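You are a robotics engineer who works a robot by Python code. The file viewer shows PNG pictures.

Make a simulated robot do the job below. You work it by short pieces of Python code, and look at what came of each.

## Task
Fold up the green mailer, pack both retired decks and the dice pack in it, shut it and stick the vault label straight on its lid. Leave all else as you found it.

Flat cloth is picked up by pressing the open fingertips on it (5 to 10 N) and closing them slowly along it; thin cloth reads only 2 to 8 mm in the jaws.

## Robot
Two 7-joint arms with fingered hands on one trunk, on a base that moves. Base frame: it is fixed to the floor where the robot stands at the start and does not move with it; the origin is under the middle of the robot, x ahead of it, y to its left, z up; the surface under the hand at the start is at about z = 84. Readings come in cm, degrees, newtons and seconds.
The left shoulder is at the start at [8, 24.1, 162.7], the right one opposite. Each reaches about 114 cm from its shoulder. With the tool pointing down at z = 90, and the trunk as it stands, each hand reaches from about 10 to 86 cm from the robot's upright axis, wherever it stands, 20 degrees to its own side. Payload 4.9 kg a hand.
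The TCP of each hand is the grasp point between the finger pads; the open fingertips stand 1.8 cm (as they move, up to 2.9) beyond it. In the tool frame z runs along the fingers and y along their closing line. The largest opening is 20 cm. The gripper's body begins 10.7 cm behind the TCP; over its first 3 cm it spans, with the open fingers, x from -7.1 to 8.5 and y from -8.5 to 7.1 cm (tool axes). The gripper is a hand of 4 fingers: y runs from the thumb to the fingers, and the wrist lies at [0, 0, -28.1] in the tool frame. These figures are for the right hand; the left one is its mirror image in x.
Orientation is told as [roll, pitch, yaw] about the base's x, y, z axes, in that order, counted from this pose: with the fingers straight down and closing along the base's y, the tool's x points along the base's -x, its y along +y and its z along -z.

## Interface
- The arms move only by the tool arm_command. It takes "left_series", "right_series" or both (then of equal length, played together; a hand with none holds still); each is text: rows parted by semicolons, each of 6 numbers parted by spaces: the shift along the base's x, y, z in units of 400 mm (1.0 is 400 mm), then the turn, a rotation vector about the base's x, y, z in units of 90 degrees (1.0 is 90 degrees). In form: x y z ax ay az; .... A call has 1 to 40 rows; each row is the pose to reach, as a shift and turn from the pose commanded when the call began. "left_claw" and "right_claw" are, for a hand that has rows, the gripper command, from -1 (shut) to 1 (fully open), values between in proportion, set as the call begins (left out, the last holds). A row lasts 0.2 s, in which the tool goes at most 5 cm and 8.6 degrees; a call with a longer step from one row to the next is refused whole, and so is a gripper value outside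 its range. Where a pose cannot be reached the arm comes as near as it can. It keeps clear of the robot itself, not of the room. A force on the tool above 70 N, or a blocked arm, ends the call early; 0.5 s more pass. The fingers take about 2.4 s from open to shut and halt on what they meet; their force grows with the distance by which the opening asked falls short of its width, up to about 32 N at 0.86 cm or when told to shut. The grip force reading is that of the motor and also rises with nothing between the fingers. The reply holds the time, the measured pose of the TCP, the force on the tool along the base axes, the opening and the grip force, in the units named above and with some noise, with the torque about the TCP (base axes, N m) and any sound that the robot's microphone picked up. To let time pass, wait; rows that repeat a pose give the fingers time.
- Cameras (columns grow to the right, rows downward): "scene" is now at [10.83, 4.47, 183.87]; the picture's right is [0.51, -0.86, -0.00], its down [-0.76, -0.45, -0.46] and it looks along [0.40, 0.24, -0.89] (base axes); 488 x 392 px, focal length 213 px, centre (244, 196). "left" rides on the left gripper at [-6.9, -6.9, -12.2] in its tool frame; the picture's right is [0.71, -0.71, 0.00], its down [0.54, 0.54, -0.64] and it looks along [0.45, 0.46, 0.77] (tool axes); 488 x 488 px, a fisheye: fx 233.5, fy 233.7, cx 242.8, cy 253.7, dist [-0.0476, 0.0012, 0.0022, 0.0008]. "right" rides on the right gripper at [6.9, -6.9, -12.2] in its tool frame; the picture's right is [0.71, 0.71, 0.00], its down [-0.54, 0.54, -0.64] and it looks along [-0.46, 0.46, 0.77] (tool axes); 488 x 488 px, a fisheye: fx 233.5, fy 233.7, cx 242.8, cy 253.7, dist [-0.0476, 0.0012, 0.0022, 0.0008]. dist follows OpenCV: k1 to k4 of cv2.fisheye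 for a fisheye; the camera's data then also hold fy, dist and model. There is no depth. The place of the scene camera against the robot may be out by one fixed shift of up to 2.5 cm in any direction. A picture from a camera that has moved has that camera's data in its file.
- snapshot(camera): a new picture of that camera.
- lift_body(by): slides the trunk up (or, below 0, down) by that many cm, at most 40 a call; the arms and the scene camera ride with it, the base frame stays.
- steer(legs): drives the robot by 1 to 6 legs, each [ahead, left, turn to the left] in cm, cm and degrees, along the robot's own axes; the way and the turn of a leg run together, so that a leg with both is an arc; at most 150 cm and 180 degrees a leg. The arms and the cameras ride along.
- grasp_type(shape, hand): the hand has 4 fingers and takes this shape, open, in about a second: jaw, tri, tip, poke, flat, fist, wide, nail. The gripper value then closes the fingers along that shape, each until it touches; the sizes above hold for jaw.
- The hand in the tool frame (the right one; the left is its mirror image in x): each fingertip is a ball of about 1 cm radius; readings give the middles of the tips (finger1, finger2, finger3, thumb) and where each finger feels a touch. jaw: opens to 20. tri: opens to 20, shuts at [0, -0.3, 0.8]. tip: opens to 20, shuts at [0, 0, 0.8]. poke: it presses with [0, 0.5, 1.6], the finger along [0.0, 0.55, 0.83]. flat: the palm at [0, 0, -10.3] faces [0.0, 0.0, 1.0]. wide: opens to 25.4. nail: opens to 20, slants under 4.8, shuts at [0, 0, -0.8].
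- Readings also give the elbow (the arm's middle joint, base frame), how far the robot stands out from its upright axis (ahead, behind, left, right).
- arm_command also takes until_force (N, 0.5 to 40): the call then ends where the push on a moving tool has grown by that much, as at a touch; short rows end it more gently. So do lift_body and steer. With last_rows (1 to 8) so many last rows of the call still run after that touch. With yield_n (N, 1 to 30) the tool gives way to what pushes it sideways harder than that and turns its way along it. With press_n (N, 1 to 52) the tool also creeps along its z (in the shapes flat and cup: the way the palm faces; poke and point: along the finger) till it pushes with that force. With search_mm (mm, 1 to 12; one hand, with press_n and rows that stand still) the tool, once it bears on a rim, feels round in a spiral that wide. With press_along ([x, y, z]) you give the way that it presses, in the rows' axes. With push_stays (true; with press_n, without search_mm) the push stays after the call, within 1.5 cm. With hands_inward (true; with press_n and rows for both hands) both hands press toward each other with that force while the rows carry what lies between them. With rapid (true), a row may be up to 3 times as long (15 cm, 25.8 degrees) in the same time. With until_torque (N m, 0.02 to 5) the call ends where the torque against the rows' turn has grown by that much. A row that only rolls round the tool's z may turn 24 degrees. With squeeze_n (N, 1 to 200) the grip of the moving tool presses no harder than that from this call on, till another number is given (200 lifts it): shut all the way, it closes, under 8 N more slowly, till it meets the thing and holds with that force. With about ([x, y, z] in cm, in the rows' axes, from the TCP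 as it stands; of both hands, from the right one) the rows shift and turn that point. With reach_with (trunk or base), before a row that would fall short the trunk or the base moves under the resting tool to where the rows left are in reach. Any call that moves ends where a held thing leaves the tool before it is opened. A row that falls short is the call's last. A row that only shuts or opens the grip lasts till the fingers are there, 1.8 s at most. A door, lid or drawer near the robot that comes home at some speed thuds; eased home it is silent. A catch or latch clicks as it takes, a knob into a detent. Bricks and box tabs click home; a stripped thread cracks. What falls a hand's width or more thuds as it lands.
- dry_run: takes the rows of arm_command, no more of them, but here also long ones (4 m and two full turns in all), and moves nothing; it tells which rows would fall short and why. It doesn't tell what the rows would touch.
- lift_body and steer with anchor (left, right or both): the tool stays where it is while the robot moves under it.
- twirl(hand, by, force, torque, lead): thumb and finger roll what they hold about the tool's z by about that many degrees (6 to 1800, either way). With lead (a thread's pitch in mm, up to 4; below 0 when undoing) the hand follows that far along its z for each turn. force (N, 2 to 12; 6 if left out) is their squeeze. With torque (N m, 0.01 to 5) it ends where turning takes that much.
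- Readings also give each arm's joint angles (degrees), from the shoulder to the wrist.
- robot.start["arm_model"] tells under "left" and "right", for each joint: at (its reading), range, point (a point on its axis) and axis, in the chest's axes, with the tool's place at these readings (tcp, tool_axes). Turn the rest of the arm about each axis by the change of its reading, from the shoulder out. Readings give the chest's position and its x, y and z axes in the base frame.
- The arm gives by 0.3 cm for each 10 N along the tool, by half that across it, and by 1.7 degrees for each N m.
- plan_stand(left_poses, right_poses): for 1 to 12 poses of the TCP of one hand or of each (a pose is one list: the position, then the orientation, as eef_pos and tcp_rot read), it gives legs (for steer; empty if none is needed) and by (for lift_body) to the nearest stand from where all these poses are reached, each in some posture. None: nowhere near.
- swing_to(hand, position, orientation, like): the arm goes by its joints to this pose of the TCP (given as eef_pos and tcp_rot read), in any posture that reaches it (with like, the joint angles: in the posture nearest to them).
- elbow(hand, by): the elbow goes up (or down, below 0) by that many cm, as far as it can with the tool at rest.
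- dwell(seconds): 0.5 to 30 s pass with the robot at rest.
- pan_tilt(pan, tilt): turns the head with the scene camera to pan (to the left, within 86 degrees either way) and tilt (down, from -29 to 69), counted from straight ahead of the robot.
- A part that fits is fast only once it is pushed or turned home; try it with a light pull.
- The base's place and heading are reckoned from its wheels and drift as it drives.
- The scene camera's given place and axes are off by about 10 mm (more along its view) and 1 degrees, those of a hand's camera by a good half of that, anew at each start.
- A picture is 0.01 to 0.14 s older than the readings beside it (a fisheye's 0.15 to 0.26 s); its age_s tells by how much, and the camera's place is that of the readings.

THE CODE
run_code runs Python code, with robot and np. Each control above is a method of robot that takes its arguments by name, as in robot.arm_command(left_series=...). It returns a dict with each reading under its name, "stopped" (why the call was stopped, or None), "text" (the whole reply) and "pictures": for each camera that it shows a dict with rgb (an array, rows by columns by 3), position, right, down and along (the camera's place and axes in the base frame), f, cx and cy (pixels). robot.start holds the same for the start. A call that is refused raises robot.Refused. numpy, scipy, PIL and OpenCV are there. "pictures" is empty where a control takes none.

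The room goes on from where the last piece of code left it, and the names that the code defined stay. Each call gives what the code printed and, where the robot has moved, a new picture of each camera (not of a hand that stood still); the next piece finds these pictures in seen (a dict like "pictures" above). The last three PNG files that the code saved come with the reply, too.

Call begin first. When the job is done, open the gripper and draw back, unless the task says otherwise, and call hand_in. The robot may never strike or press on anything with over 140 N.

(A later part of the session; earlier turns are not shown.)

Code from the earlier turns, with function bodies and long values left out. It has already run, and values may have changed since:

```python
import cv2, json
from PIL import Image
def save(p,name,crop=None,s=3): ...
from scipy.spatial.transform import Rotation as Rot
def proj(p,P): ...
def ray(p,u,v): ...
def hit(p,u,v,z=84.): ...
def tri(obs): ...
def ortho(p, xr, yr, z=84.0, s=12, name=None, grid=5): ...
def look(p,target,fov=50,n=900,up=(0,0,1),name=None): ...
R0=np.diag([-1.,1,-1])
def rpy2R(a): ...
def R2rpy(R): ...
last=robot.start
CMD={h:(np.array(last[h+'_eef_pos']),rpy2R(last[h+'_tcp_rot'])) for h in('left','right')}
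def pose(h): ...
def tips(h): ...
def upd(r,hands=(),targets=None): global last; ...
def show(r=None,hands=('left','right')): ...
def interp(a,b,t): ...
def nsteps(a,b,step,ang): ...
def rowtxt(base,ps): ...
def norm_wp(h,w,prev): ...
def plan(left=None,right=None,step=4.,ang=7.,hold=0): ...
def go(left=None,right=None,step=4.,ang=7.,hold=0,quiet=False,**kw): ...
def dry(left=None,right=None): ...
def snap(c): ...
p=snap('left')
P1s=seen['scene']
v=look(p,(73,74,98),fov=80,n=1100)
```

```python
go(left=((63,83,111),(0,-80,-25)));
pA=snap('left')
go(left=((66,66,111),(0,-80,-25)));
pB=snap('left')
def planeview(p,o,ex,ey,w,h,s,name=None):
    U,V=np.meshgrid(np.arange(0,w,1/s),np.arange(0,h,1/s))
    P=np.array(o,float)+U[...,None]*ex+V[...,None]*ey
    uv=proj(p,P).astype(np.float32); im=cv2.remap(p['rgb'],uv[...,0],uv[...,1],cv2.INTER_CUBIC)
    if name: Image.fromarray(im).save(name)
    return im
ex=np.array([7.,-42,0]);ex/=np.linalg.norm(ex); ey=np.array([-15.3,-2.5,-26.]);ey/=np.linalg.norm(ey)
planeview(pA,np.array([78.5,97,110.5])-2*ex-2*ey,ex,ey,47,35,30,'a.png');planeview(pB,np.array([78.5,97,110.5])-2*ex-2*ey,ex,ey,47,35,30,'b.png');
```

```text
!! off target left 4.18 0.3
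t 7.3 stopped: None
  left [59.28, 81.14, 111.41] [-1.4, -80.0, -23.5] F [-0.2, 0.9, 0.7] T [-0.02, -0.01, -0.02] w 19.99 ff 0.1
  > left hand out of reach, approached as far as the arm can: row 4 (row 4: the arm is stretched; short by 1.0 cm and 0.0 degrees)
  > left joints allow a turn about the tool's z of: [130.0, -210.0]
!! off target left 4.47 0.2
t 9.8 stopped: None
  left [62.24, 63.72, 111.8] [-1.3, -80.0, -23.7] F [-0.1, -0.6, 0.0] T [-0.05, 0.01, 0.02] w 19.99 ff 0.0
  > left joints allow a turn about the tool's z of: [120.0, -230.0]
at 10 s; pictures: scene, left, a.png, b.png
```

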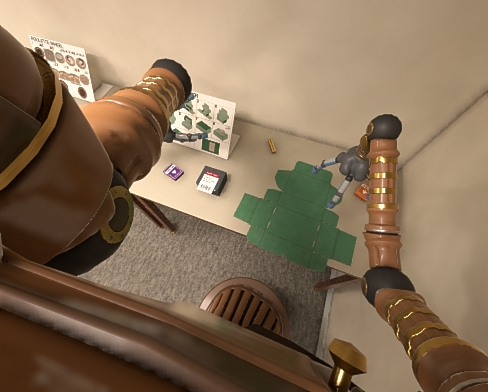

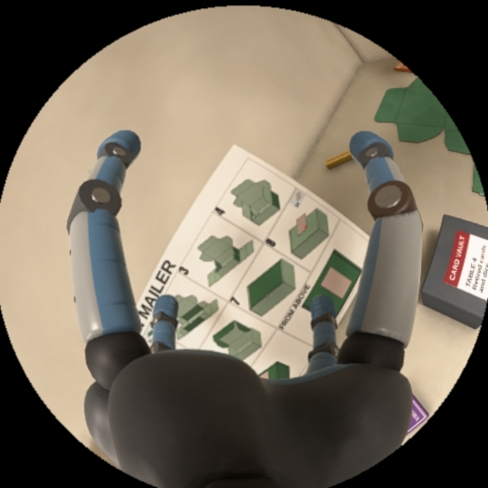

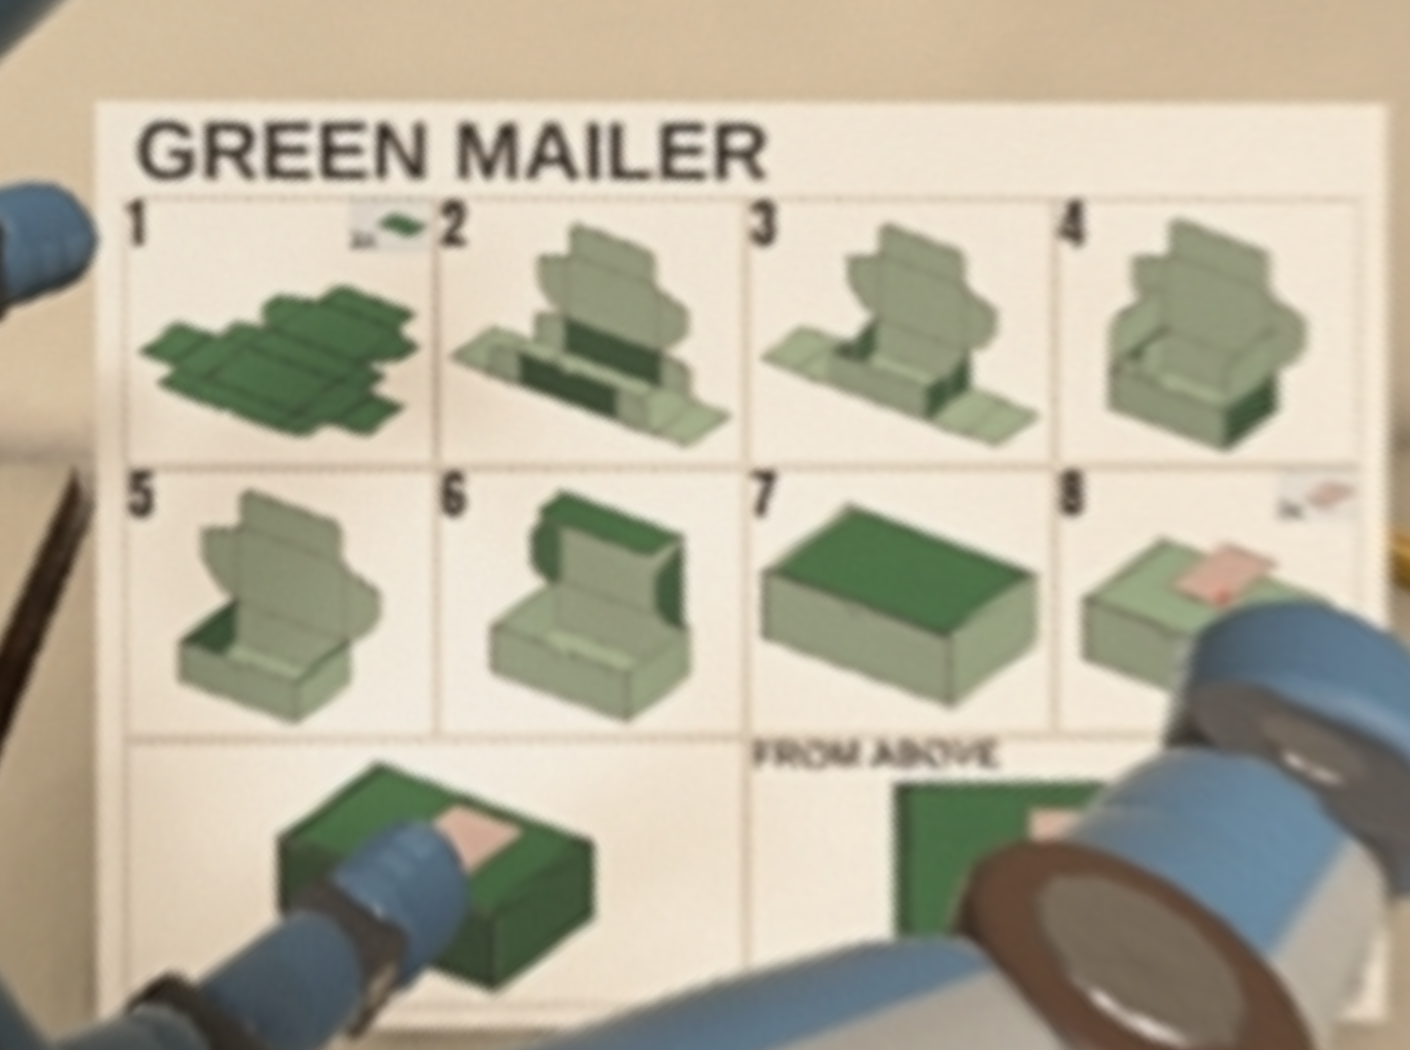

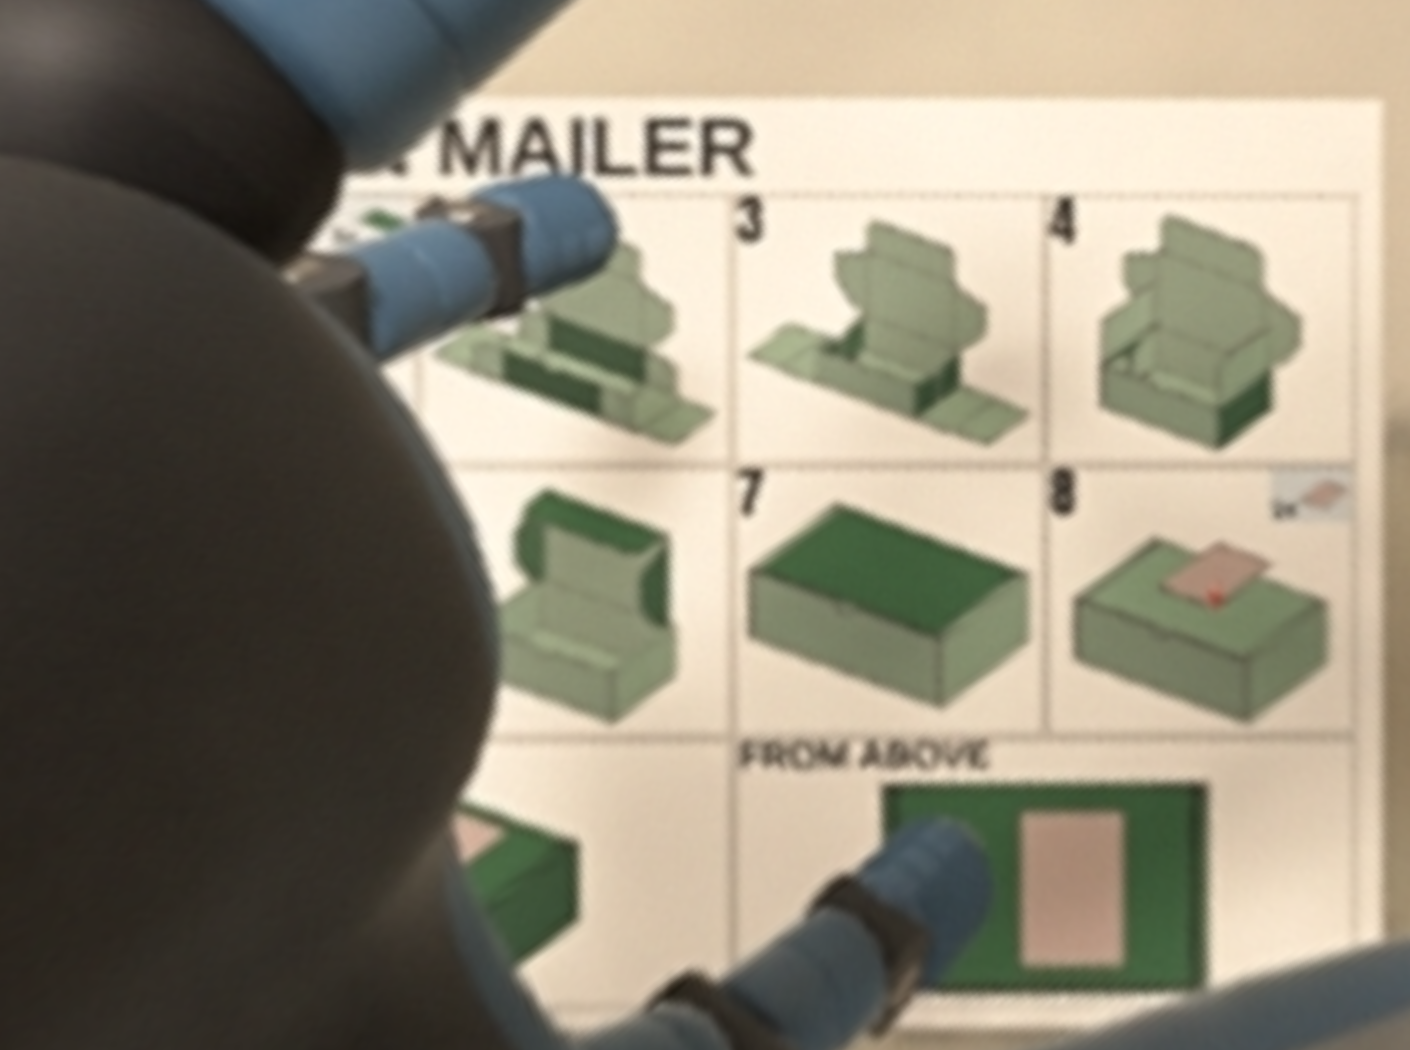

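```python
def go(left=None,right=None,step=4.,ang=7.,hold=0,quiet=False,**kw):
    rows=plan(left,right,step,ang,hold)
    n=len(next(iter(rows.values())))
    soft=any(k in kw for k in('press_n','yield_n','reach_with'))
    for i in range(0,n,40):
        a={h+'_series':rowtxt(CMD[h],rows[h][i:i+40]) for h in rows}
        r=robot.arm_command(**a,**kw)
        upd(r,rows.keys(),None if soft else {h:rows[h][i:i+40][-1] for h in rows})
        short=False
        for h in rows:
            if (h+' hand out of reach') in r['text'] or np.linalg.norm(pose(h)[0]-CMD[h][0])>1.5: CMD[h]=pose(h); short=True
        if r['stopped'] or short: break
    for h in rows:
        e=np.linalg.norm(pose(h)[0]-rows[h][-1][0]); g=np.degrees(Rot.from_matrix(pose(h)[1]@rows[h][-1][1].T).magnitude())
        if (e>0.6 or g>2.5) and not r['stopped'] and not soft: print('!! off target',h,round(e,2),round(g,1))
    if not quiet: show(r,tuple(rows.keys()))
    return r
CMD['left']=pose('left')
go(left=[((48,60,114),None),((45,50,112),(0,-10,0))])
views=[]
for pan,tilt in[(-35,55),(0,60),(75,35)]:
    r=robot.pan_tilt(pan=pan,tilt=tilt); upd(r)
    views.append(snap('scene'))
for v,n in zip(views,'abc'): save(v,n+'.png',s=2.5)
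```

```text
t 14.1 stopped: None
  left [44.75, 50.26, 112.02] [0.3, -10.0, -0.2] F [0.0, 0.3, -0.7] T [0.02, 0.01, 0.02] w 19.99 ff 0.1
  > left joints allow a turn about the tool's z of: [190.0, -220.0]
at 19 s; pictures: scene, left, a.png, b.png, c.png
```

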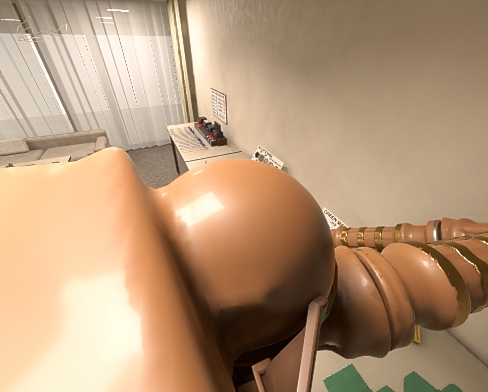

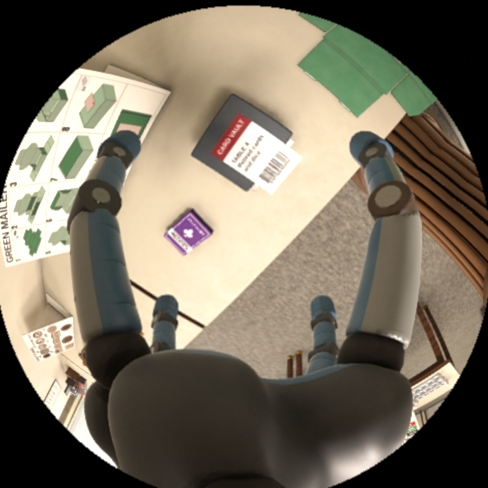

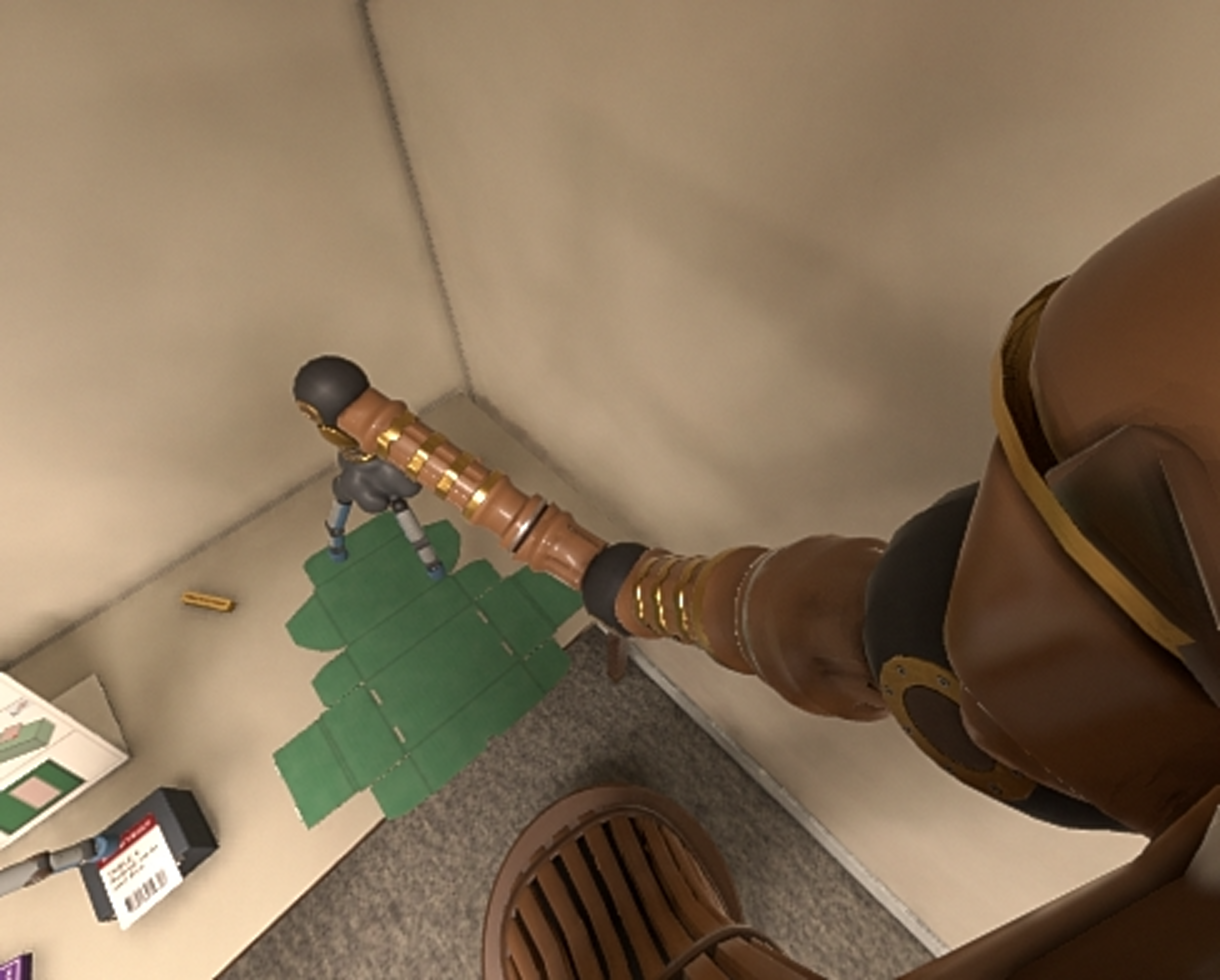

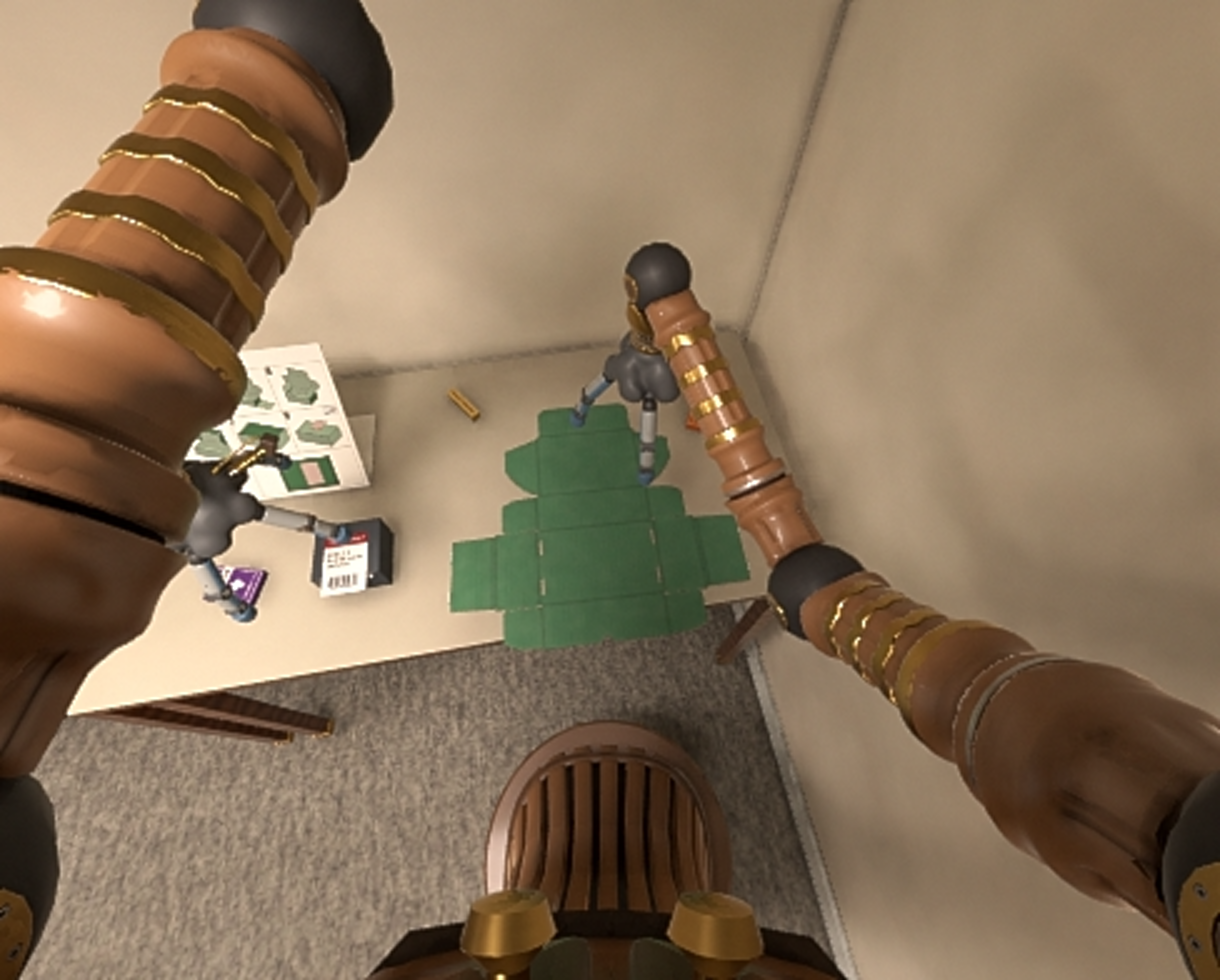

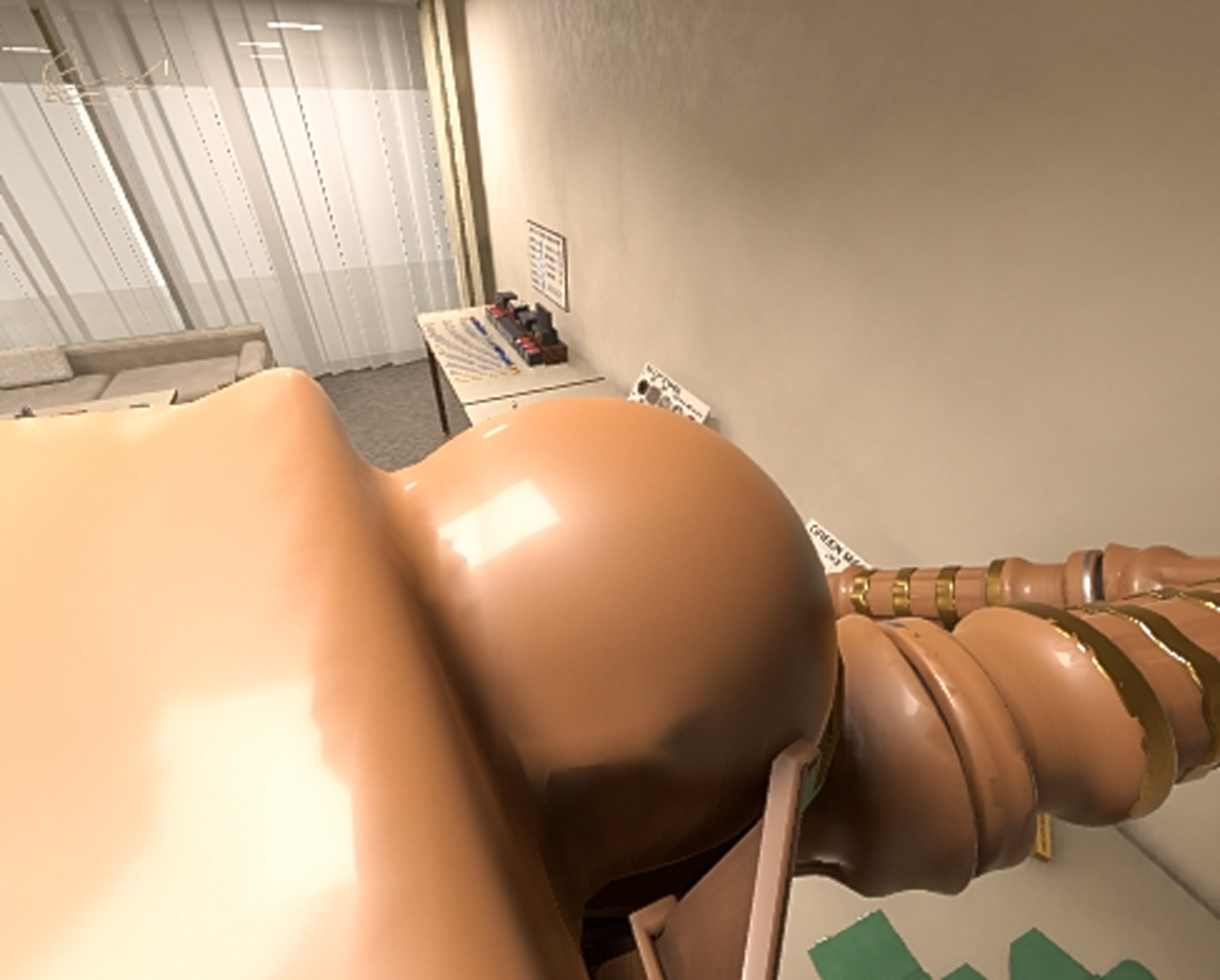

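```python
r=robot.pan_tilt(pan=5,tilt=60); upd(r)
v=views[1]
print('corner',hit(v,745/2.5,330/2.5),'back',hit(v,340/2.5,378/2.5))
print('floor line',hit(v,745/2.5,660/2.5,0),hit(v,830/2.5,900/2.5,0))
v=views[0]
print('corner',hit(v,467/2.5,392/2.5),'table right edge',hit(v,560/2.5,475/2.5))
print('floor line',hit(v,625/2.5,660/2.5,0),hit(v,925/2.5,955/2.5,0))
print(last['text'])
go(right=((72,-8,104),(0,-15,-45)))
pr=snap('right')
ortho(pr,(70,110),(-40,0),z=86,s=24,name='a.png');
```

```text
corner [117.66423424 -35.00527818  84.        ] back [101.09200762  66.48452633  84.        ]
floor line [ 51.63463129 -45.36710618   0.        ] [-12.99345031 -60.86242868   0.        ]
corner [116.70125793 -33.25946493  84.        ] table right edge [ 79.4064952  -38.92798581  84.        ]
floor line [ 55.22566833 -43.03290151   0.        ] [-52.87019131 -62.18733685   0.        ]
t: 21.0
left_eef_pos: [44.77, 50.26, 112.03]
left_tcp_rot: [0.3, -10.0, -0.2]
left_ft_force: [-0.2, -0.6, 0.2]
left_torque: [0.04, 0.01, 0.0]
left_gripper_width: 19.99
left_finger_force: 0.1
left_shape: jaw
left_fingertips: [[-11.0, 0.0, 0.76], [0.01, 10.99, 0.8], [11.05, -0.06, 0.83], [0.01, -10.96, 0.82]]
left_joint angles: [-8.8, 96.9, 130.6, 125.8, -59.3, -59.1, -37.1]
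left_elbow: [52.69, 20.4, 165.47]
right_eef_pos: [67.79, -5.06, 109.55]
right_tcp_rot: [0.0, 0.1, -0.1]
right_ft_force: [0.0, 0.6, -0.6]
right_torque: [0.01, -0.01, 0.03]
right_gripper_width: 20.01
right_finger_force: 0.1
right_shape: jaw
right_fingertips: [[10.89, 0.09, 0.73], [0.03, 10.83, 0.81], [-10.93, 0.07, 0.85], [0.04, -11.01, 0.78]]
right_joint angles: [1.7, 27.7, -27.1, 89.6, 13.3, -113.9, -61.8]
right_elbow: [32.01, -22.76, 124.84]
trunk travel left (down, up): [-64.4, 19.6]
robot x, y, heading: [0.11, -0.09, 0.2]
stands out: [79.8, 30.0, 62.3, 32.0]
chest position: [0.77, 0.12, 162.63]
chest axes: [[1.0, 0.0, -0.0046], [0.0, 1.0, -0.0009], [0.0046, 0.0009, 1.0]]
head pan, tilt: [5.0, 59.9]
t 23.3 stopped: None
  right [71.99, -8.05, 103.95] [0.1, -15.1, -45.0] F [-0.4, -0.7, 0.8] T [0.0, 0.0, 0.03] w 20.01 ff 0.1
  > right joints allow a turn about the tool's z of: [210.0, -200.0]
at 23 s; pictures: scene, right, a.png
```

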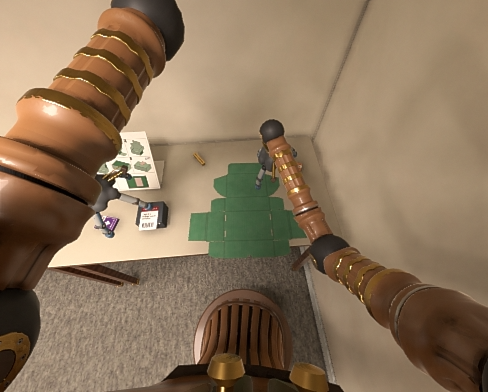

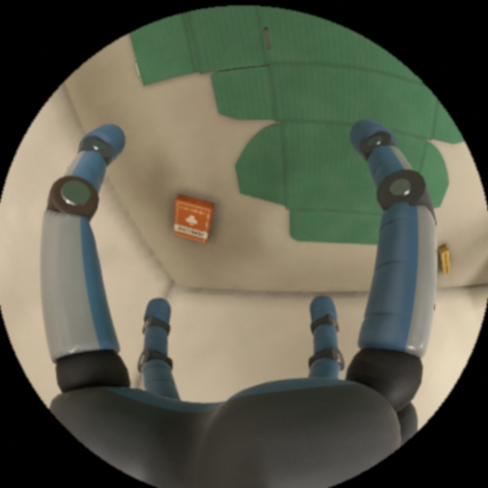

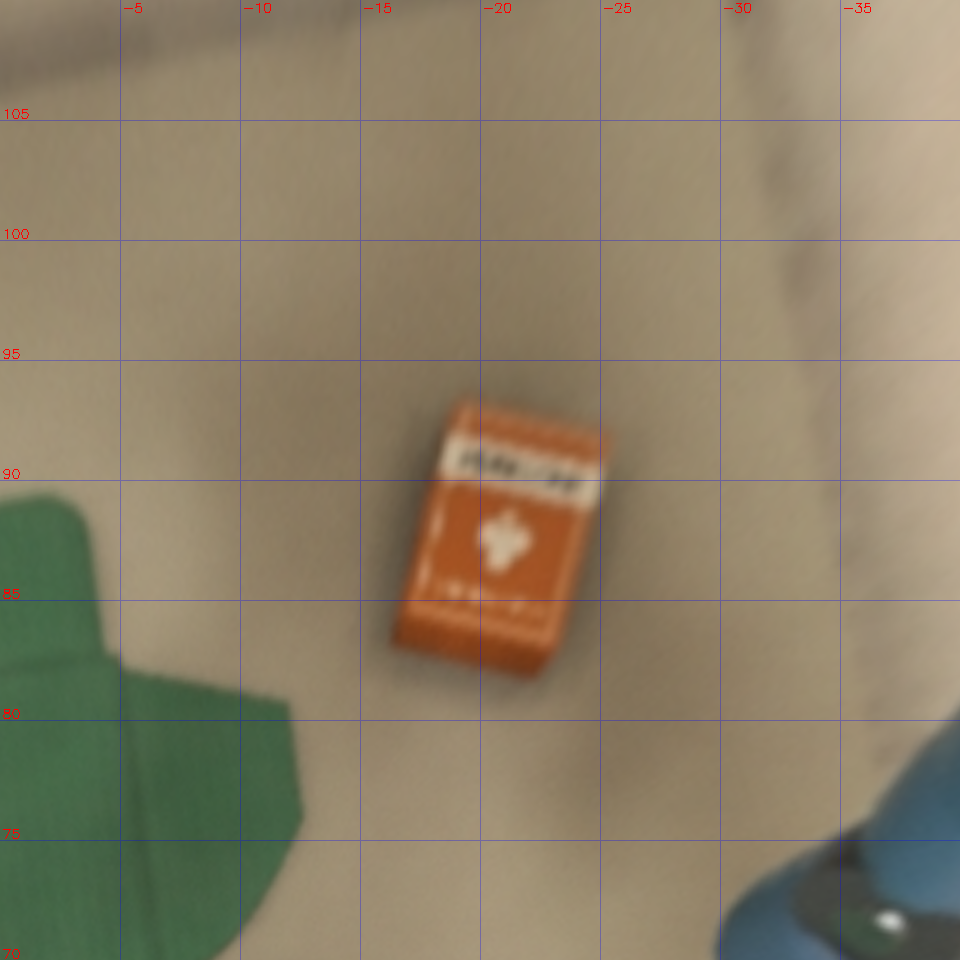

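```python
AM=robot.start['arm_model']
def fk(h,q,chest=None,axes=None):
    m=AM[h]; chest=np.array(last['chest position'] if chest is None else chest,float); A=np.array(last['chest axes'] if axes is None else axes).T
    R=np.eye(3); t=np.zeros(3); pts=[]; axs=[]
    for i in range(7):
        p=np.array(m['point'][i]); a=np.array(m['axis'][i]); a=a/np.linalg.norm(a)
        pts.append(R@p+t); axs.append(R@a)
        Ri=Rot.from_rotvec(a*np.radians(q[i]-m['at'][i])).as_matrix()
        t=R@(p-Ri@p)+t; R=R@Ri
    tcp=R@np.array(m['tcp'])+t; Rt=R@np.array(m['tool_axes']).T
    return chest+A@tcp, A@Rt, chest+np.array(pts)@A.T, np.array(axs)@A.T
for h in('left','right'):
    p,R,pts,_=fk(h,last[h+'_joint angles']); print(p,R2rpy(R),pts[3],last[h+'_eef_pos'],last[h+'_tcp_rot'],last[h+'_elbow'])
def ik(h,p,R,q0=None,chest=None,w=None,it=80):
    q=np.array(last[h+'_joint angles'] if q0 is None else q0,float); lim=np.array(AM[h]['range'])
    for _ in range(it):
        t,Rt,pts,axs=fk(h,q,chest)
        e=np.r_[p-t,30*Rot.from_matrix(R@Rt.T).as_rotvec()]
        if np.linalg.norm(e)<0.02: break
        J=np.vstack([np.cross(axs,t-pts).T,30*axs.T])
        dq=J.T@np.linalg.solve(J@J.T+4*np.eye(6),e)
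        m=np.abs(dq).max()
        if m>0.3: dq*=0.3/m
        q=np.clip(q+np.degrees(dq),lim[:,0]+1,lim[:,1]-1)
    return q,np.linalg.norm(e),pts
def wall_gap(P):
    P=np.asarray(P); return (P[...,1]-(-43.5+0.173*(P[...,0]-55)))*0.985
q,e,pts=ik('left',np.array([48,35,104.]),rpy2R((0,0,0)),q0=AM['left']['at']); print(q,e,pts[3])
r=robot.swing_to(hand='left',position=[48,38,106],orientation=[0,-8,0],like=[float(x) for x in q]); upd(r,['left']); show(r); print(r['left_joint angles'],r['left_elbow'])
```

```text
[ 44.34095129  50.01633642 112.00107175] [  0.22417644 -10.16539048  -0.16704099] [ 52.78999316  20.22801815 165.3123462 ] [44.77, 50.27, 112.02] [0.3, -10.0, -0.2] [52.69, 20.4, 165.47]
[ 71.5393813   -8.19055153 104.28461645] [  0.41883288 -15.12202513 -44.92370813] [ 29.77664624 -21.32375231 123.38564099] [71.99, -8.05, 103.95] [0.1, -15.1, -45.0] [29.85, -21.35, 123.62]
[   9.1812585    -2.20561124    6.00742735  118.10004565    0.28301483
 -114.           74.93486947] 1.3359807798565673 [ 10.38632936  24.8556022  117.79401755]
t 31.7 stopped: None
  left [48.01, 37.96, 106.05] [-0.1, -7.9, 0.1] F [-0.2, 0.7, -0.7] T [-0.03, 0.0, 0.02] w 19.99 ff 0.1
  right [71.97, -8.06, 104.09] [0.2, -14.9, -44.7] F [0.0, 0.3, 0.2] T [0.0, 0.01, 0.02] w 20.01 ff 0.0
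[6.7, -5.3, 13.6, 123.9, 4.3, -111.2, 71.8] [7.8, 25.02, 117.57]
at 32 s; pictures: scene, left
```

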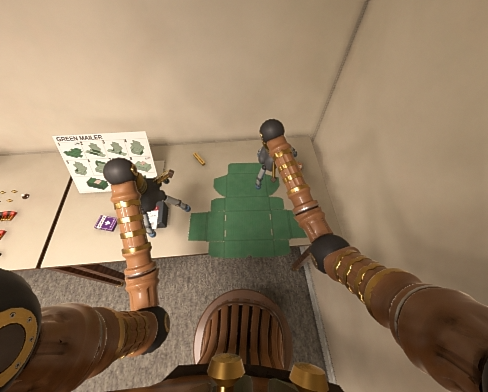

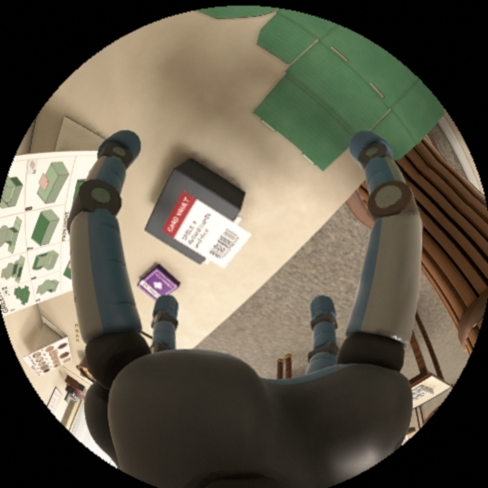

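```python
def RZ(a): return Rot.from_euler('z',a,degrees=True).as_matrix()
def RY(a): return Rot.from_euler('y',a,degrees=True).as_matrix()
def RX(a): return Rot.from_euler('x',a,degrees=True).as_matrix()
def ori(spin=0,lean=0,az=0):
    # fingers lean by `lean` from straight down toward azimuth az; spin about own axis first
    return RZ(az)@RY(-lean)@RZ(-az)@RZ(spin)@R0
VR=[]
def grab(h,L):
    r=robot.snapshot(camera=h); p=r['pictures'][h]; p=dict(p); p['tcp']=pose(h); p['hand']=h; L.append(p); return p
go(left=((48,44,106),None),quiet=True)
for P,R in [((56,-10,102),ori(0,5,0)),((52,0,100),ori(-45,10,0)),((60,14,102),ori(-120,10,30)),((72,2,100),ori(-45,10,0)),((66,-10,100),ori(45,10,0)),((74,0,102),ori(100,25,10)),((70,2,106),ori(135,40,0)),((56,4,100),ori(135,35,0))]:
    r=go(right=(P,R),quiet=True,hold=2); print(r['stopped'],r['right_eef_pos'],r['right_joint angles'],r['right_elbow'])
    grab('right',VR)
def montage(ims,cols,name,s=1):
    ims=[i['rgb'] if isinstance(i,dict) else i for i in ims]
    H=max(i.shape[0] for i in ims);W=max(i.shape[1] for i in ims)
    ims=[np.pad(i,((0,H-i.shape[0]),(0,W-i.shape[1]),(0,0))) for i in ims]
    while len(ims)%cols: ims.append(np.zeros_like(ims[0]))
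    im=np.vstack([np.hstack(ims[i:i+cols]) for i in range(0,len(ims),cols)])
    save(im,name,s=s)
montage(VR,4,'a.png')
```

```text
None [55.87, -10.17, 102.02] [7.8, 4.5, -26.5, 108.3, 0.3, -107.4, -71.5] [15.55, -23.25, 118.42]
None [51.81, -0.11, 100.16] [-1.3, 1.6, -31.1, 108.2, -4.6, -101.0, -13.7] [12.72, -21.86, 117.88]
None [59.64, 13.96, 102.06] [-18.7, 20.3, -24.0, 88.3, 6.1, -97.2, 73.1] [25.43, -16.09, 121.73]
None [71.83, 1.9, 100.01] [0.2, 28.7, -36.9, 76.4, 11.1, -91.3, -9.5] [32.59, -21.68, 124.94]
None [65.91, -9.98, 99.86] [31.5, 20.4, -59.8, 94.3, 12.6, -95.3, -104.8] [24.86, -30.09, 121.31]
None [73.83, -0.04, 102.23] [25.7, 33.0, -72.3, 87.8, 16.2, -78.1, -141.5] [32.83, -31.7, 125.56]
None [69.65, 1.72, 106.03] [32.9, 39.9, -96.6, 101.0, 2.2, -80.1, -154.2] [34.15, -36.13, 128.07]
None [55.55, 3.93, 100.05] [40.5, 33.1, -112.3, 107.7, -3.8, -85.4, -147.3] [28.46, -36.11, 124.38]
at 51 s; pictures: scene, right, left, a.png
```

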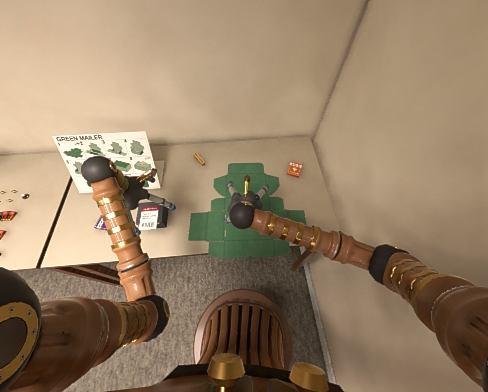

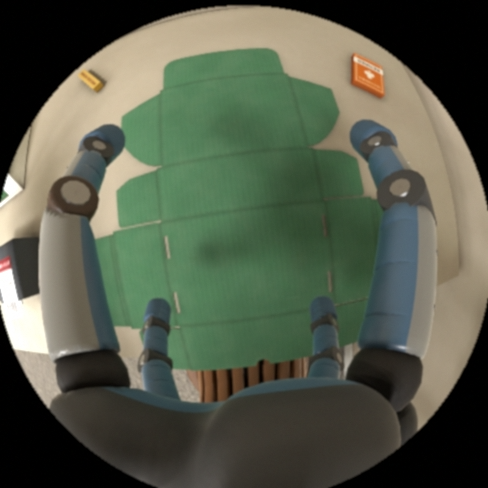

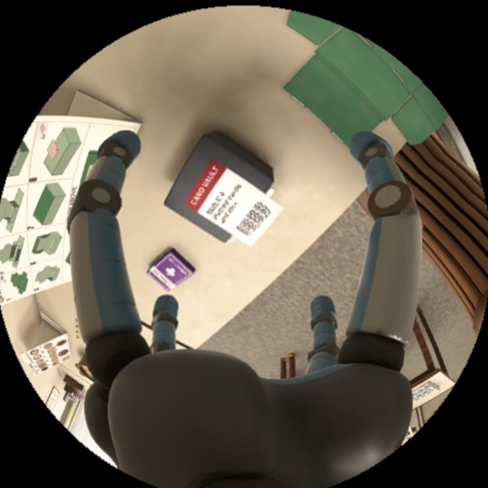

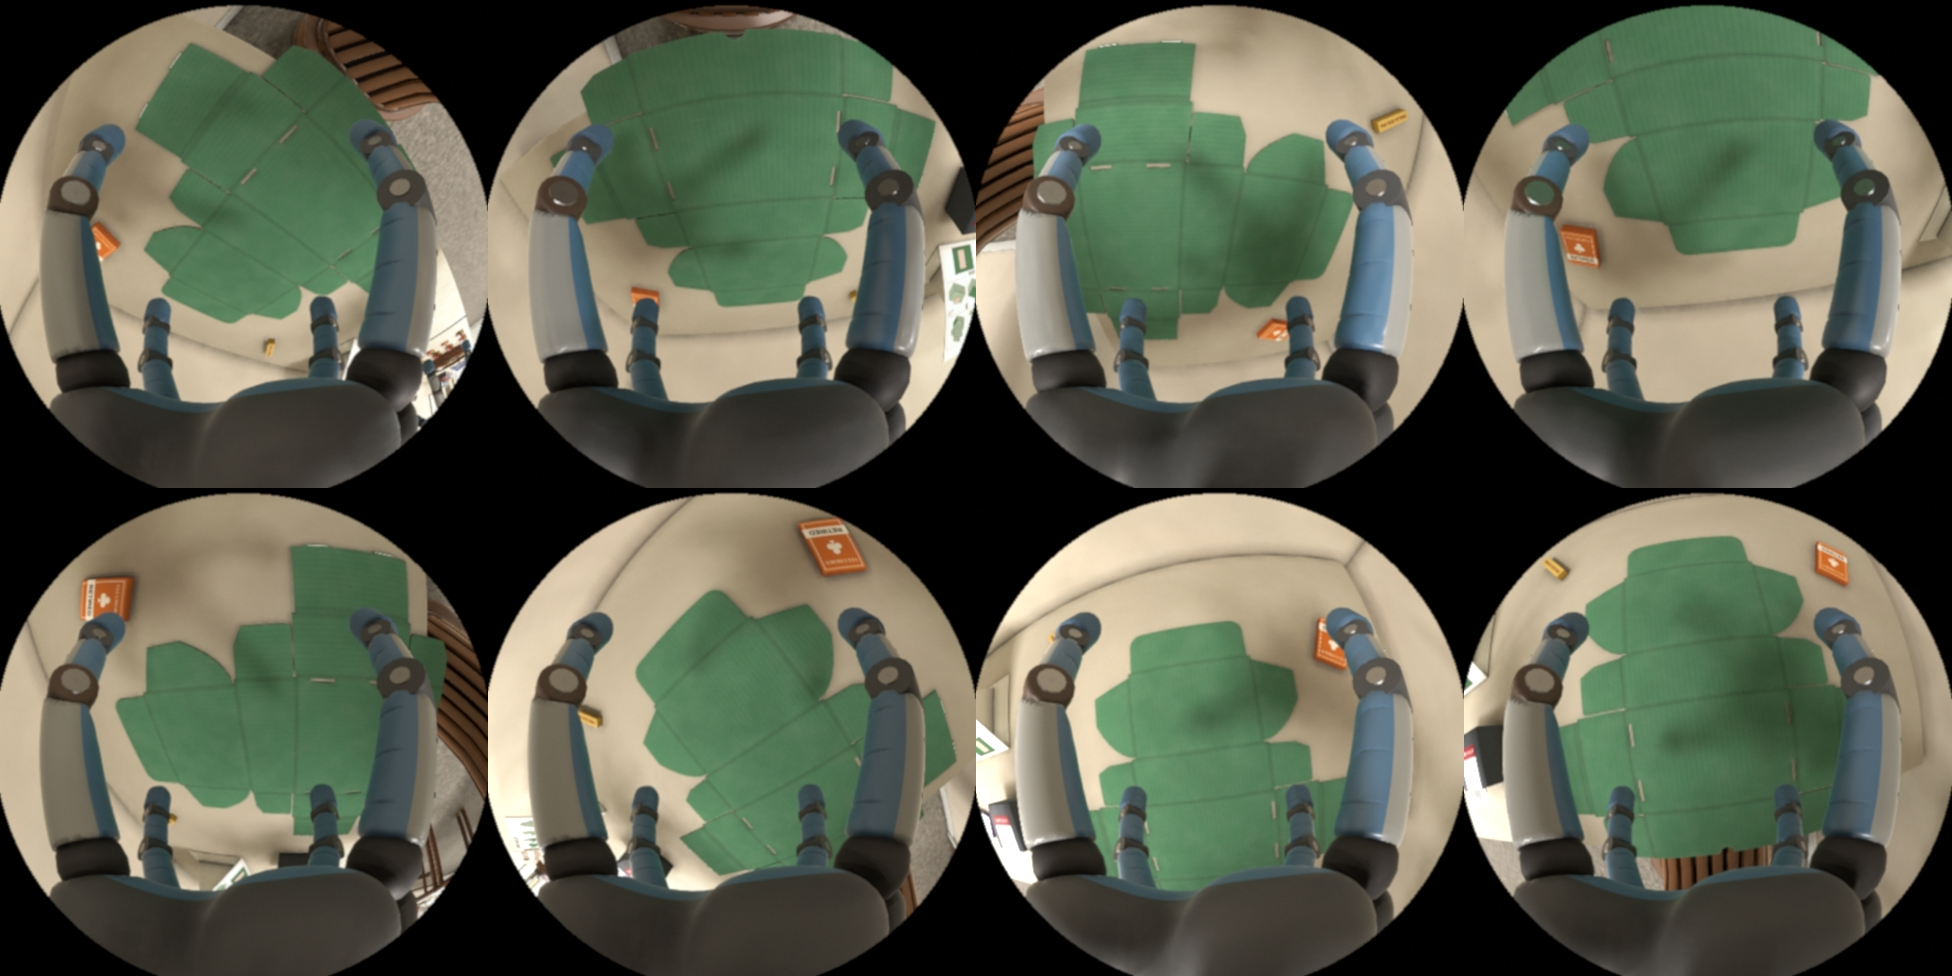

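```python
r=go(right=[((58,-6,102),ori(60,15,0)),((52,-22,104),ori(0,8,0))],quiet=True); print(r['stopped'],r['right_eef_pos'],r['right_joint angles'],r['right_elbow'])
VL=[]
for P,R in [((56,22,102),ori(-90,5,0)),((52,12,100),ori(-135,10,0)),((68,16,100),ori(-135,10,0)),((72,14,102),ori(-60,15,0)),((62,8,100),ori(0,10,0)),((70,10,106),ori(45,40,0)),((56,8,100),ori(45,35,0)),((54,18,99),ori(70,25,-20))]:
    r=go(left=(P,R),quiet=True,hold=2); print(r['stopped'],r['left_eef_pos'],r['left_joint angles'],r['left_elbow'])
    grab('left',VL)
montage(VL,4,'a.png')
```

```text
None [51.57, -22.02, 104.22] [75.1, -15.2, -67.4, 120.6, -13.0, -106.0, -104.2] [9.17, -13.1, 118.99]
None [55.9, 22.3, 101.99] [-5.4, 1.8, 3.0, 110.9, -0.5, -107.6, 2.0] [13.92, 23.59, 118.15]
None [52.0, 12.06, 99.76] [-12.9, -4.8, -4.0, 114.3, -3.4, -99.8, -29.3] [8.3, 23.61, 117.81]
None [67.74, 16.17, 100.01] [-4.2, 13.4, -5.0, 93.1, -0.5, -96.5, -36.2] [22.39, 22.84, 120.3]
None [72.04, 14.01, 101.96] [-13.1, 16.4, 3.7, 90.8, -3.5, -92.2, 38.7] [24.23, 20.62, 121.14]
None [62.03, 7.97, 100.17] [-24.8, 8.6, 7.3, 99.4, -4.2, -98.1, 106.4] [17.88, 20.11, 119.23]
None [70.06, 9.96, 105.94] [-26.5, 1.7, 8.7, 107.1, -12.3, -70.5, 152.8] [13.22, 22.34, 118.02]
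None [56.09, 7.93, 100.12] [-29.8, -12.5, 2.0, 115.3, -16.4, -71.7, 163.7] [3.12, 26.65, 118.07]
None [54.17, 17.8, 98.93] [-19.8, -13.7, 13.3, 117.7, 8.6, -79.7, 167.8] [2.01, 27.28, 118.4]
at 73 s; pictures: scene, right, left, a.png
```

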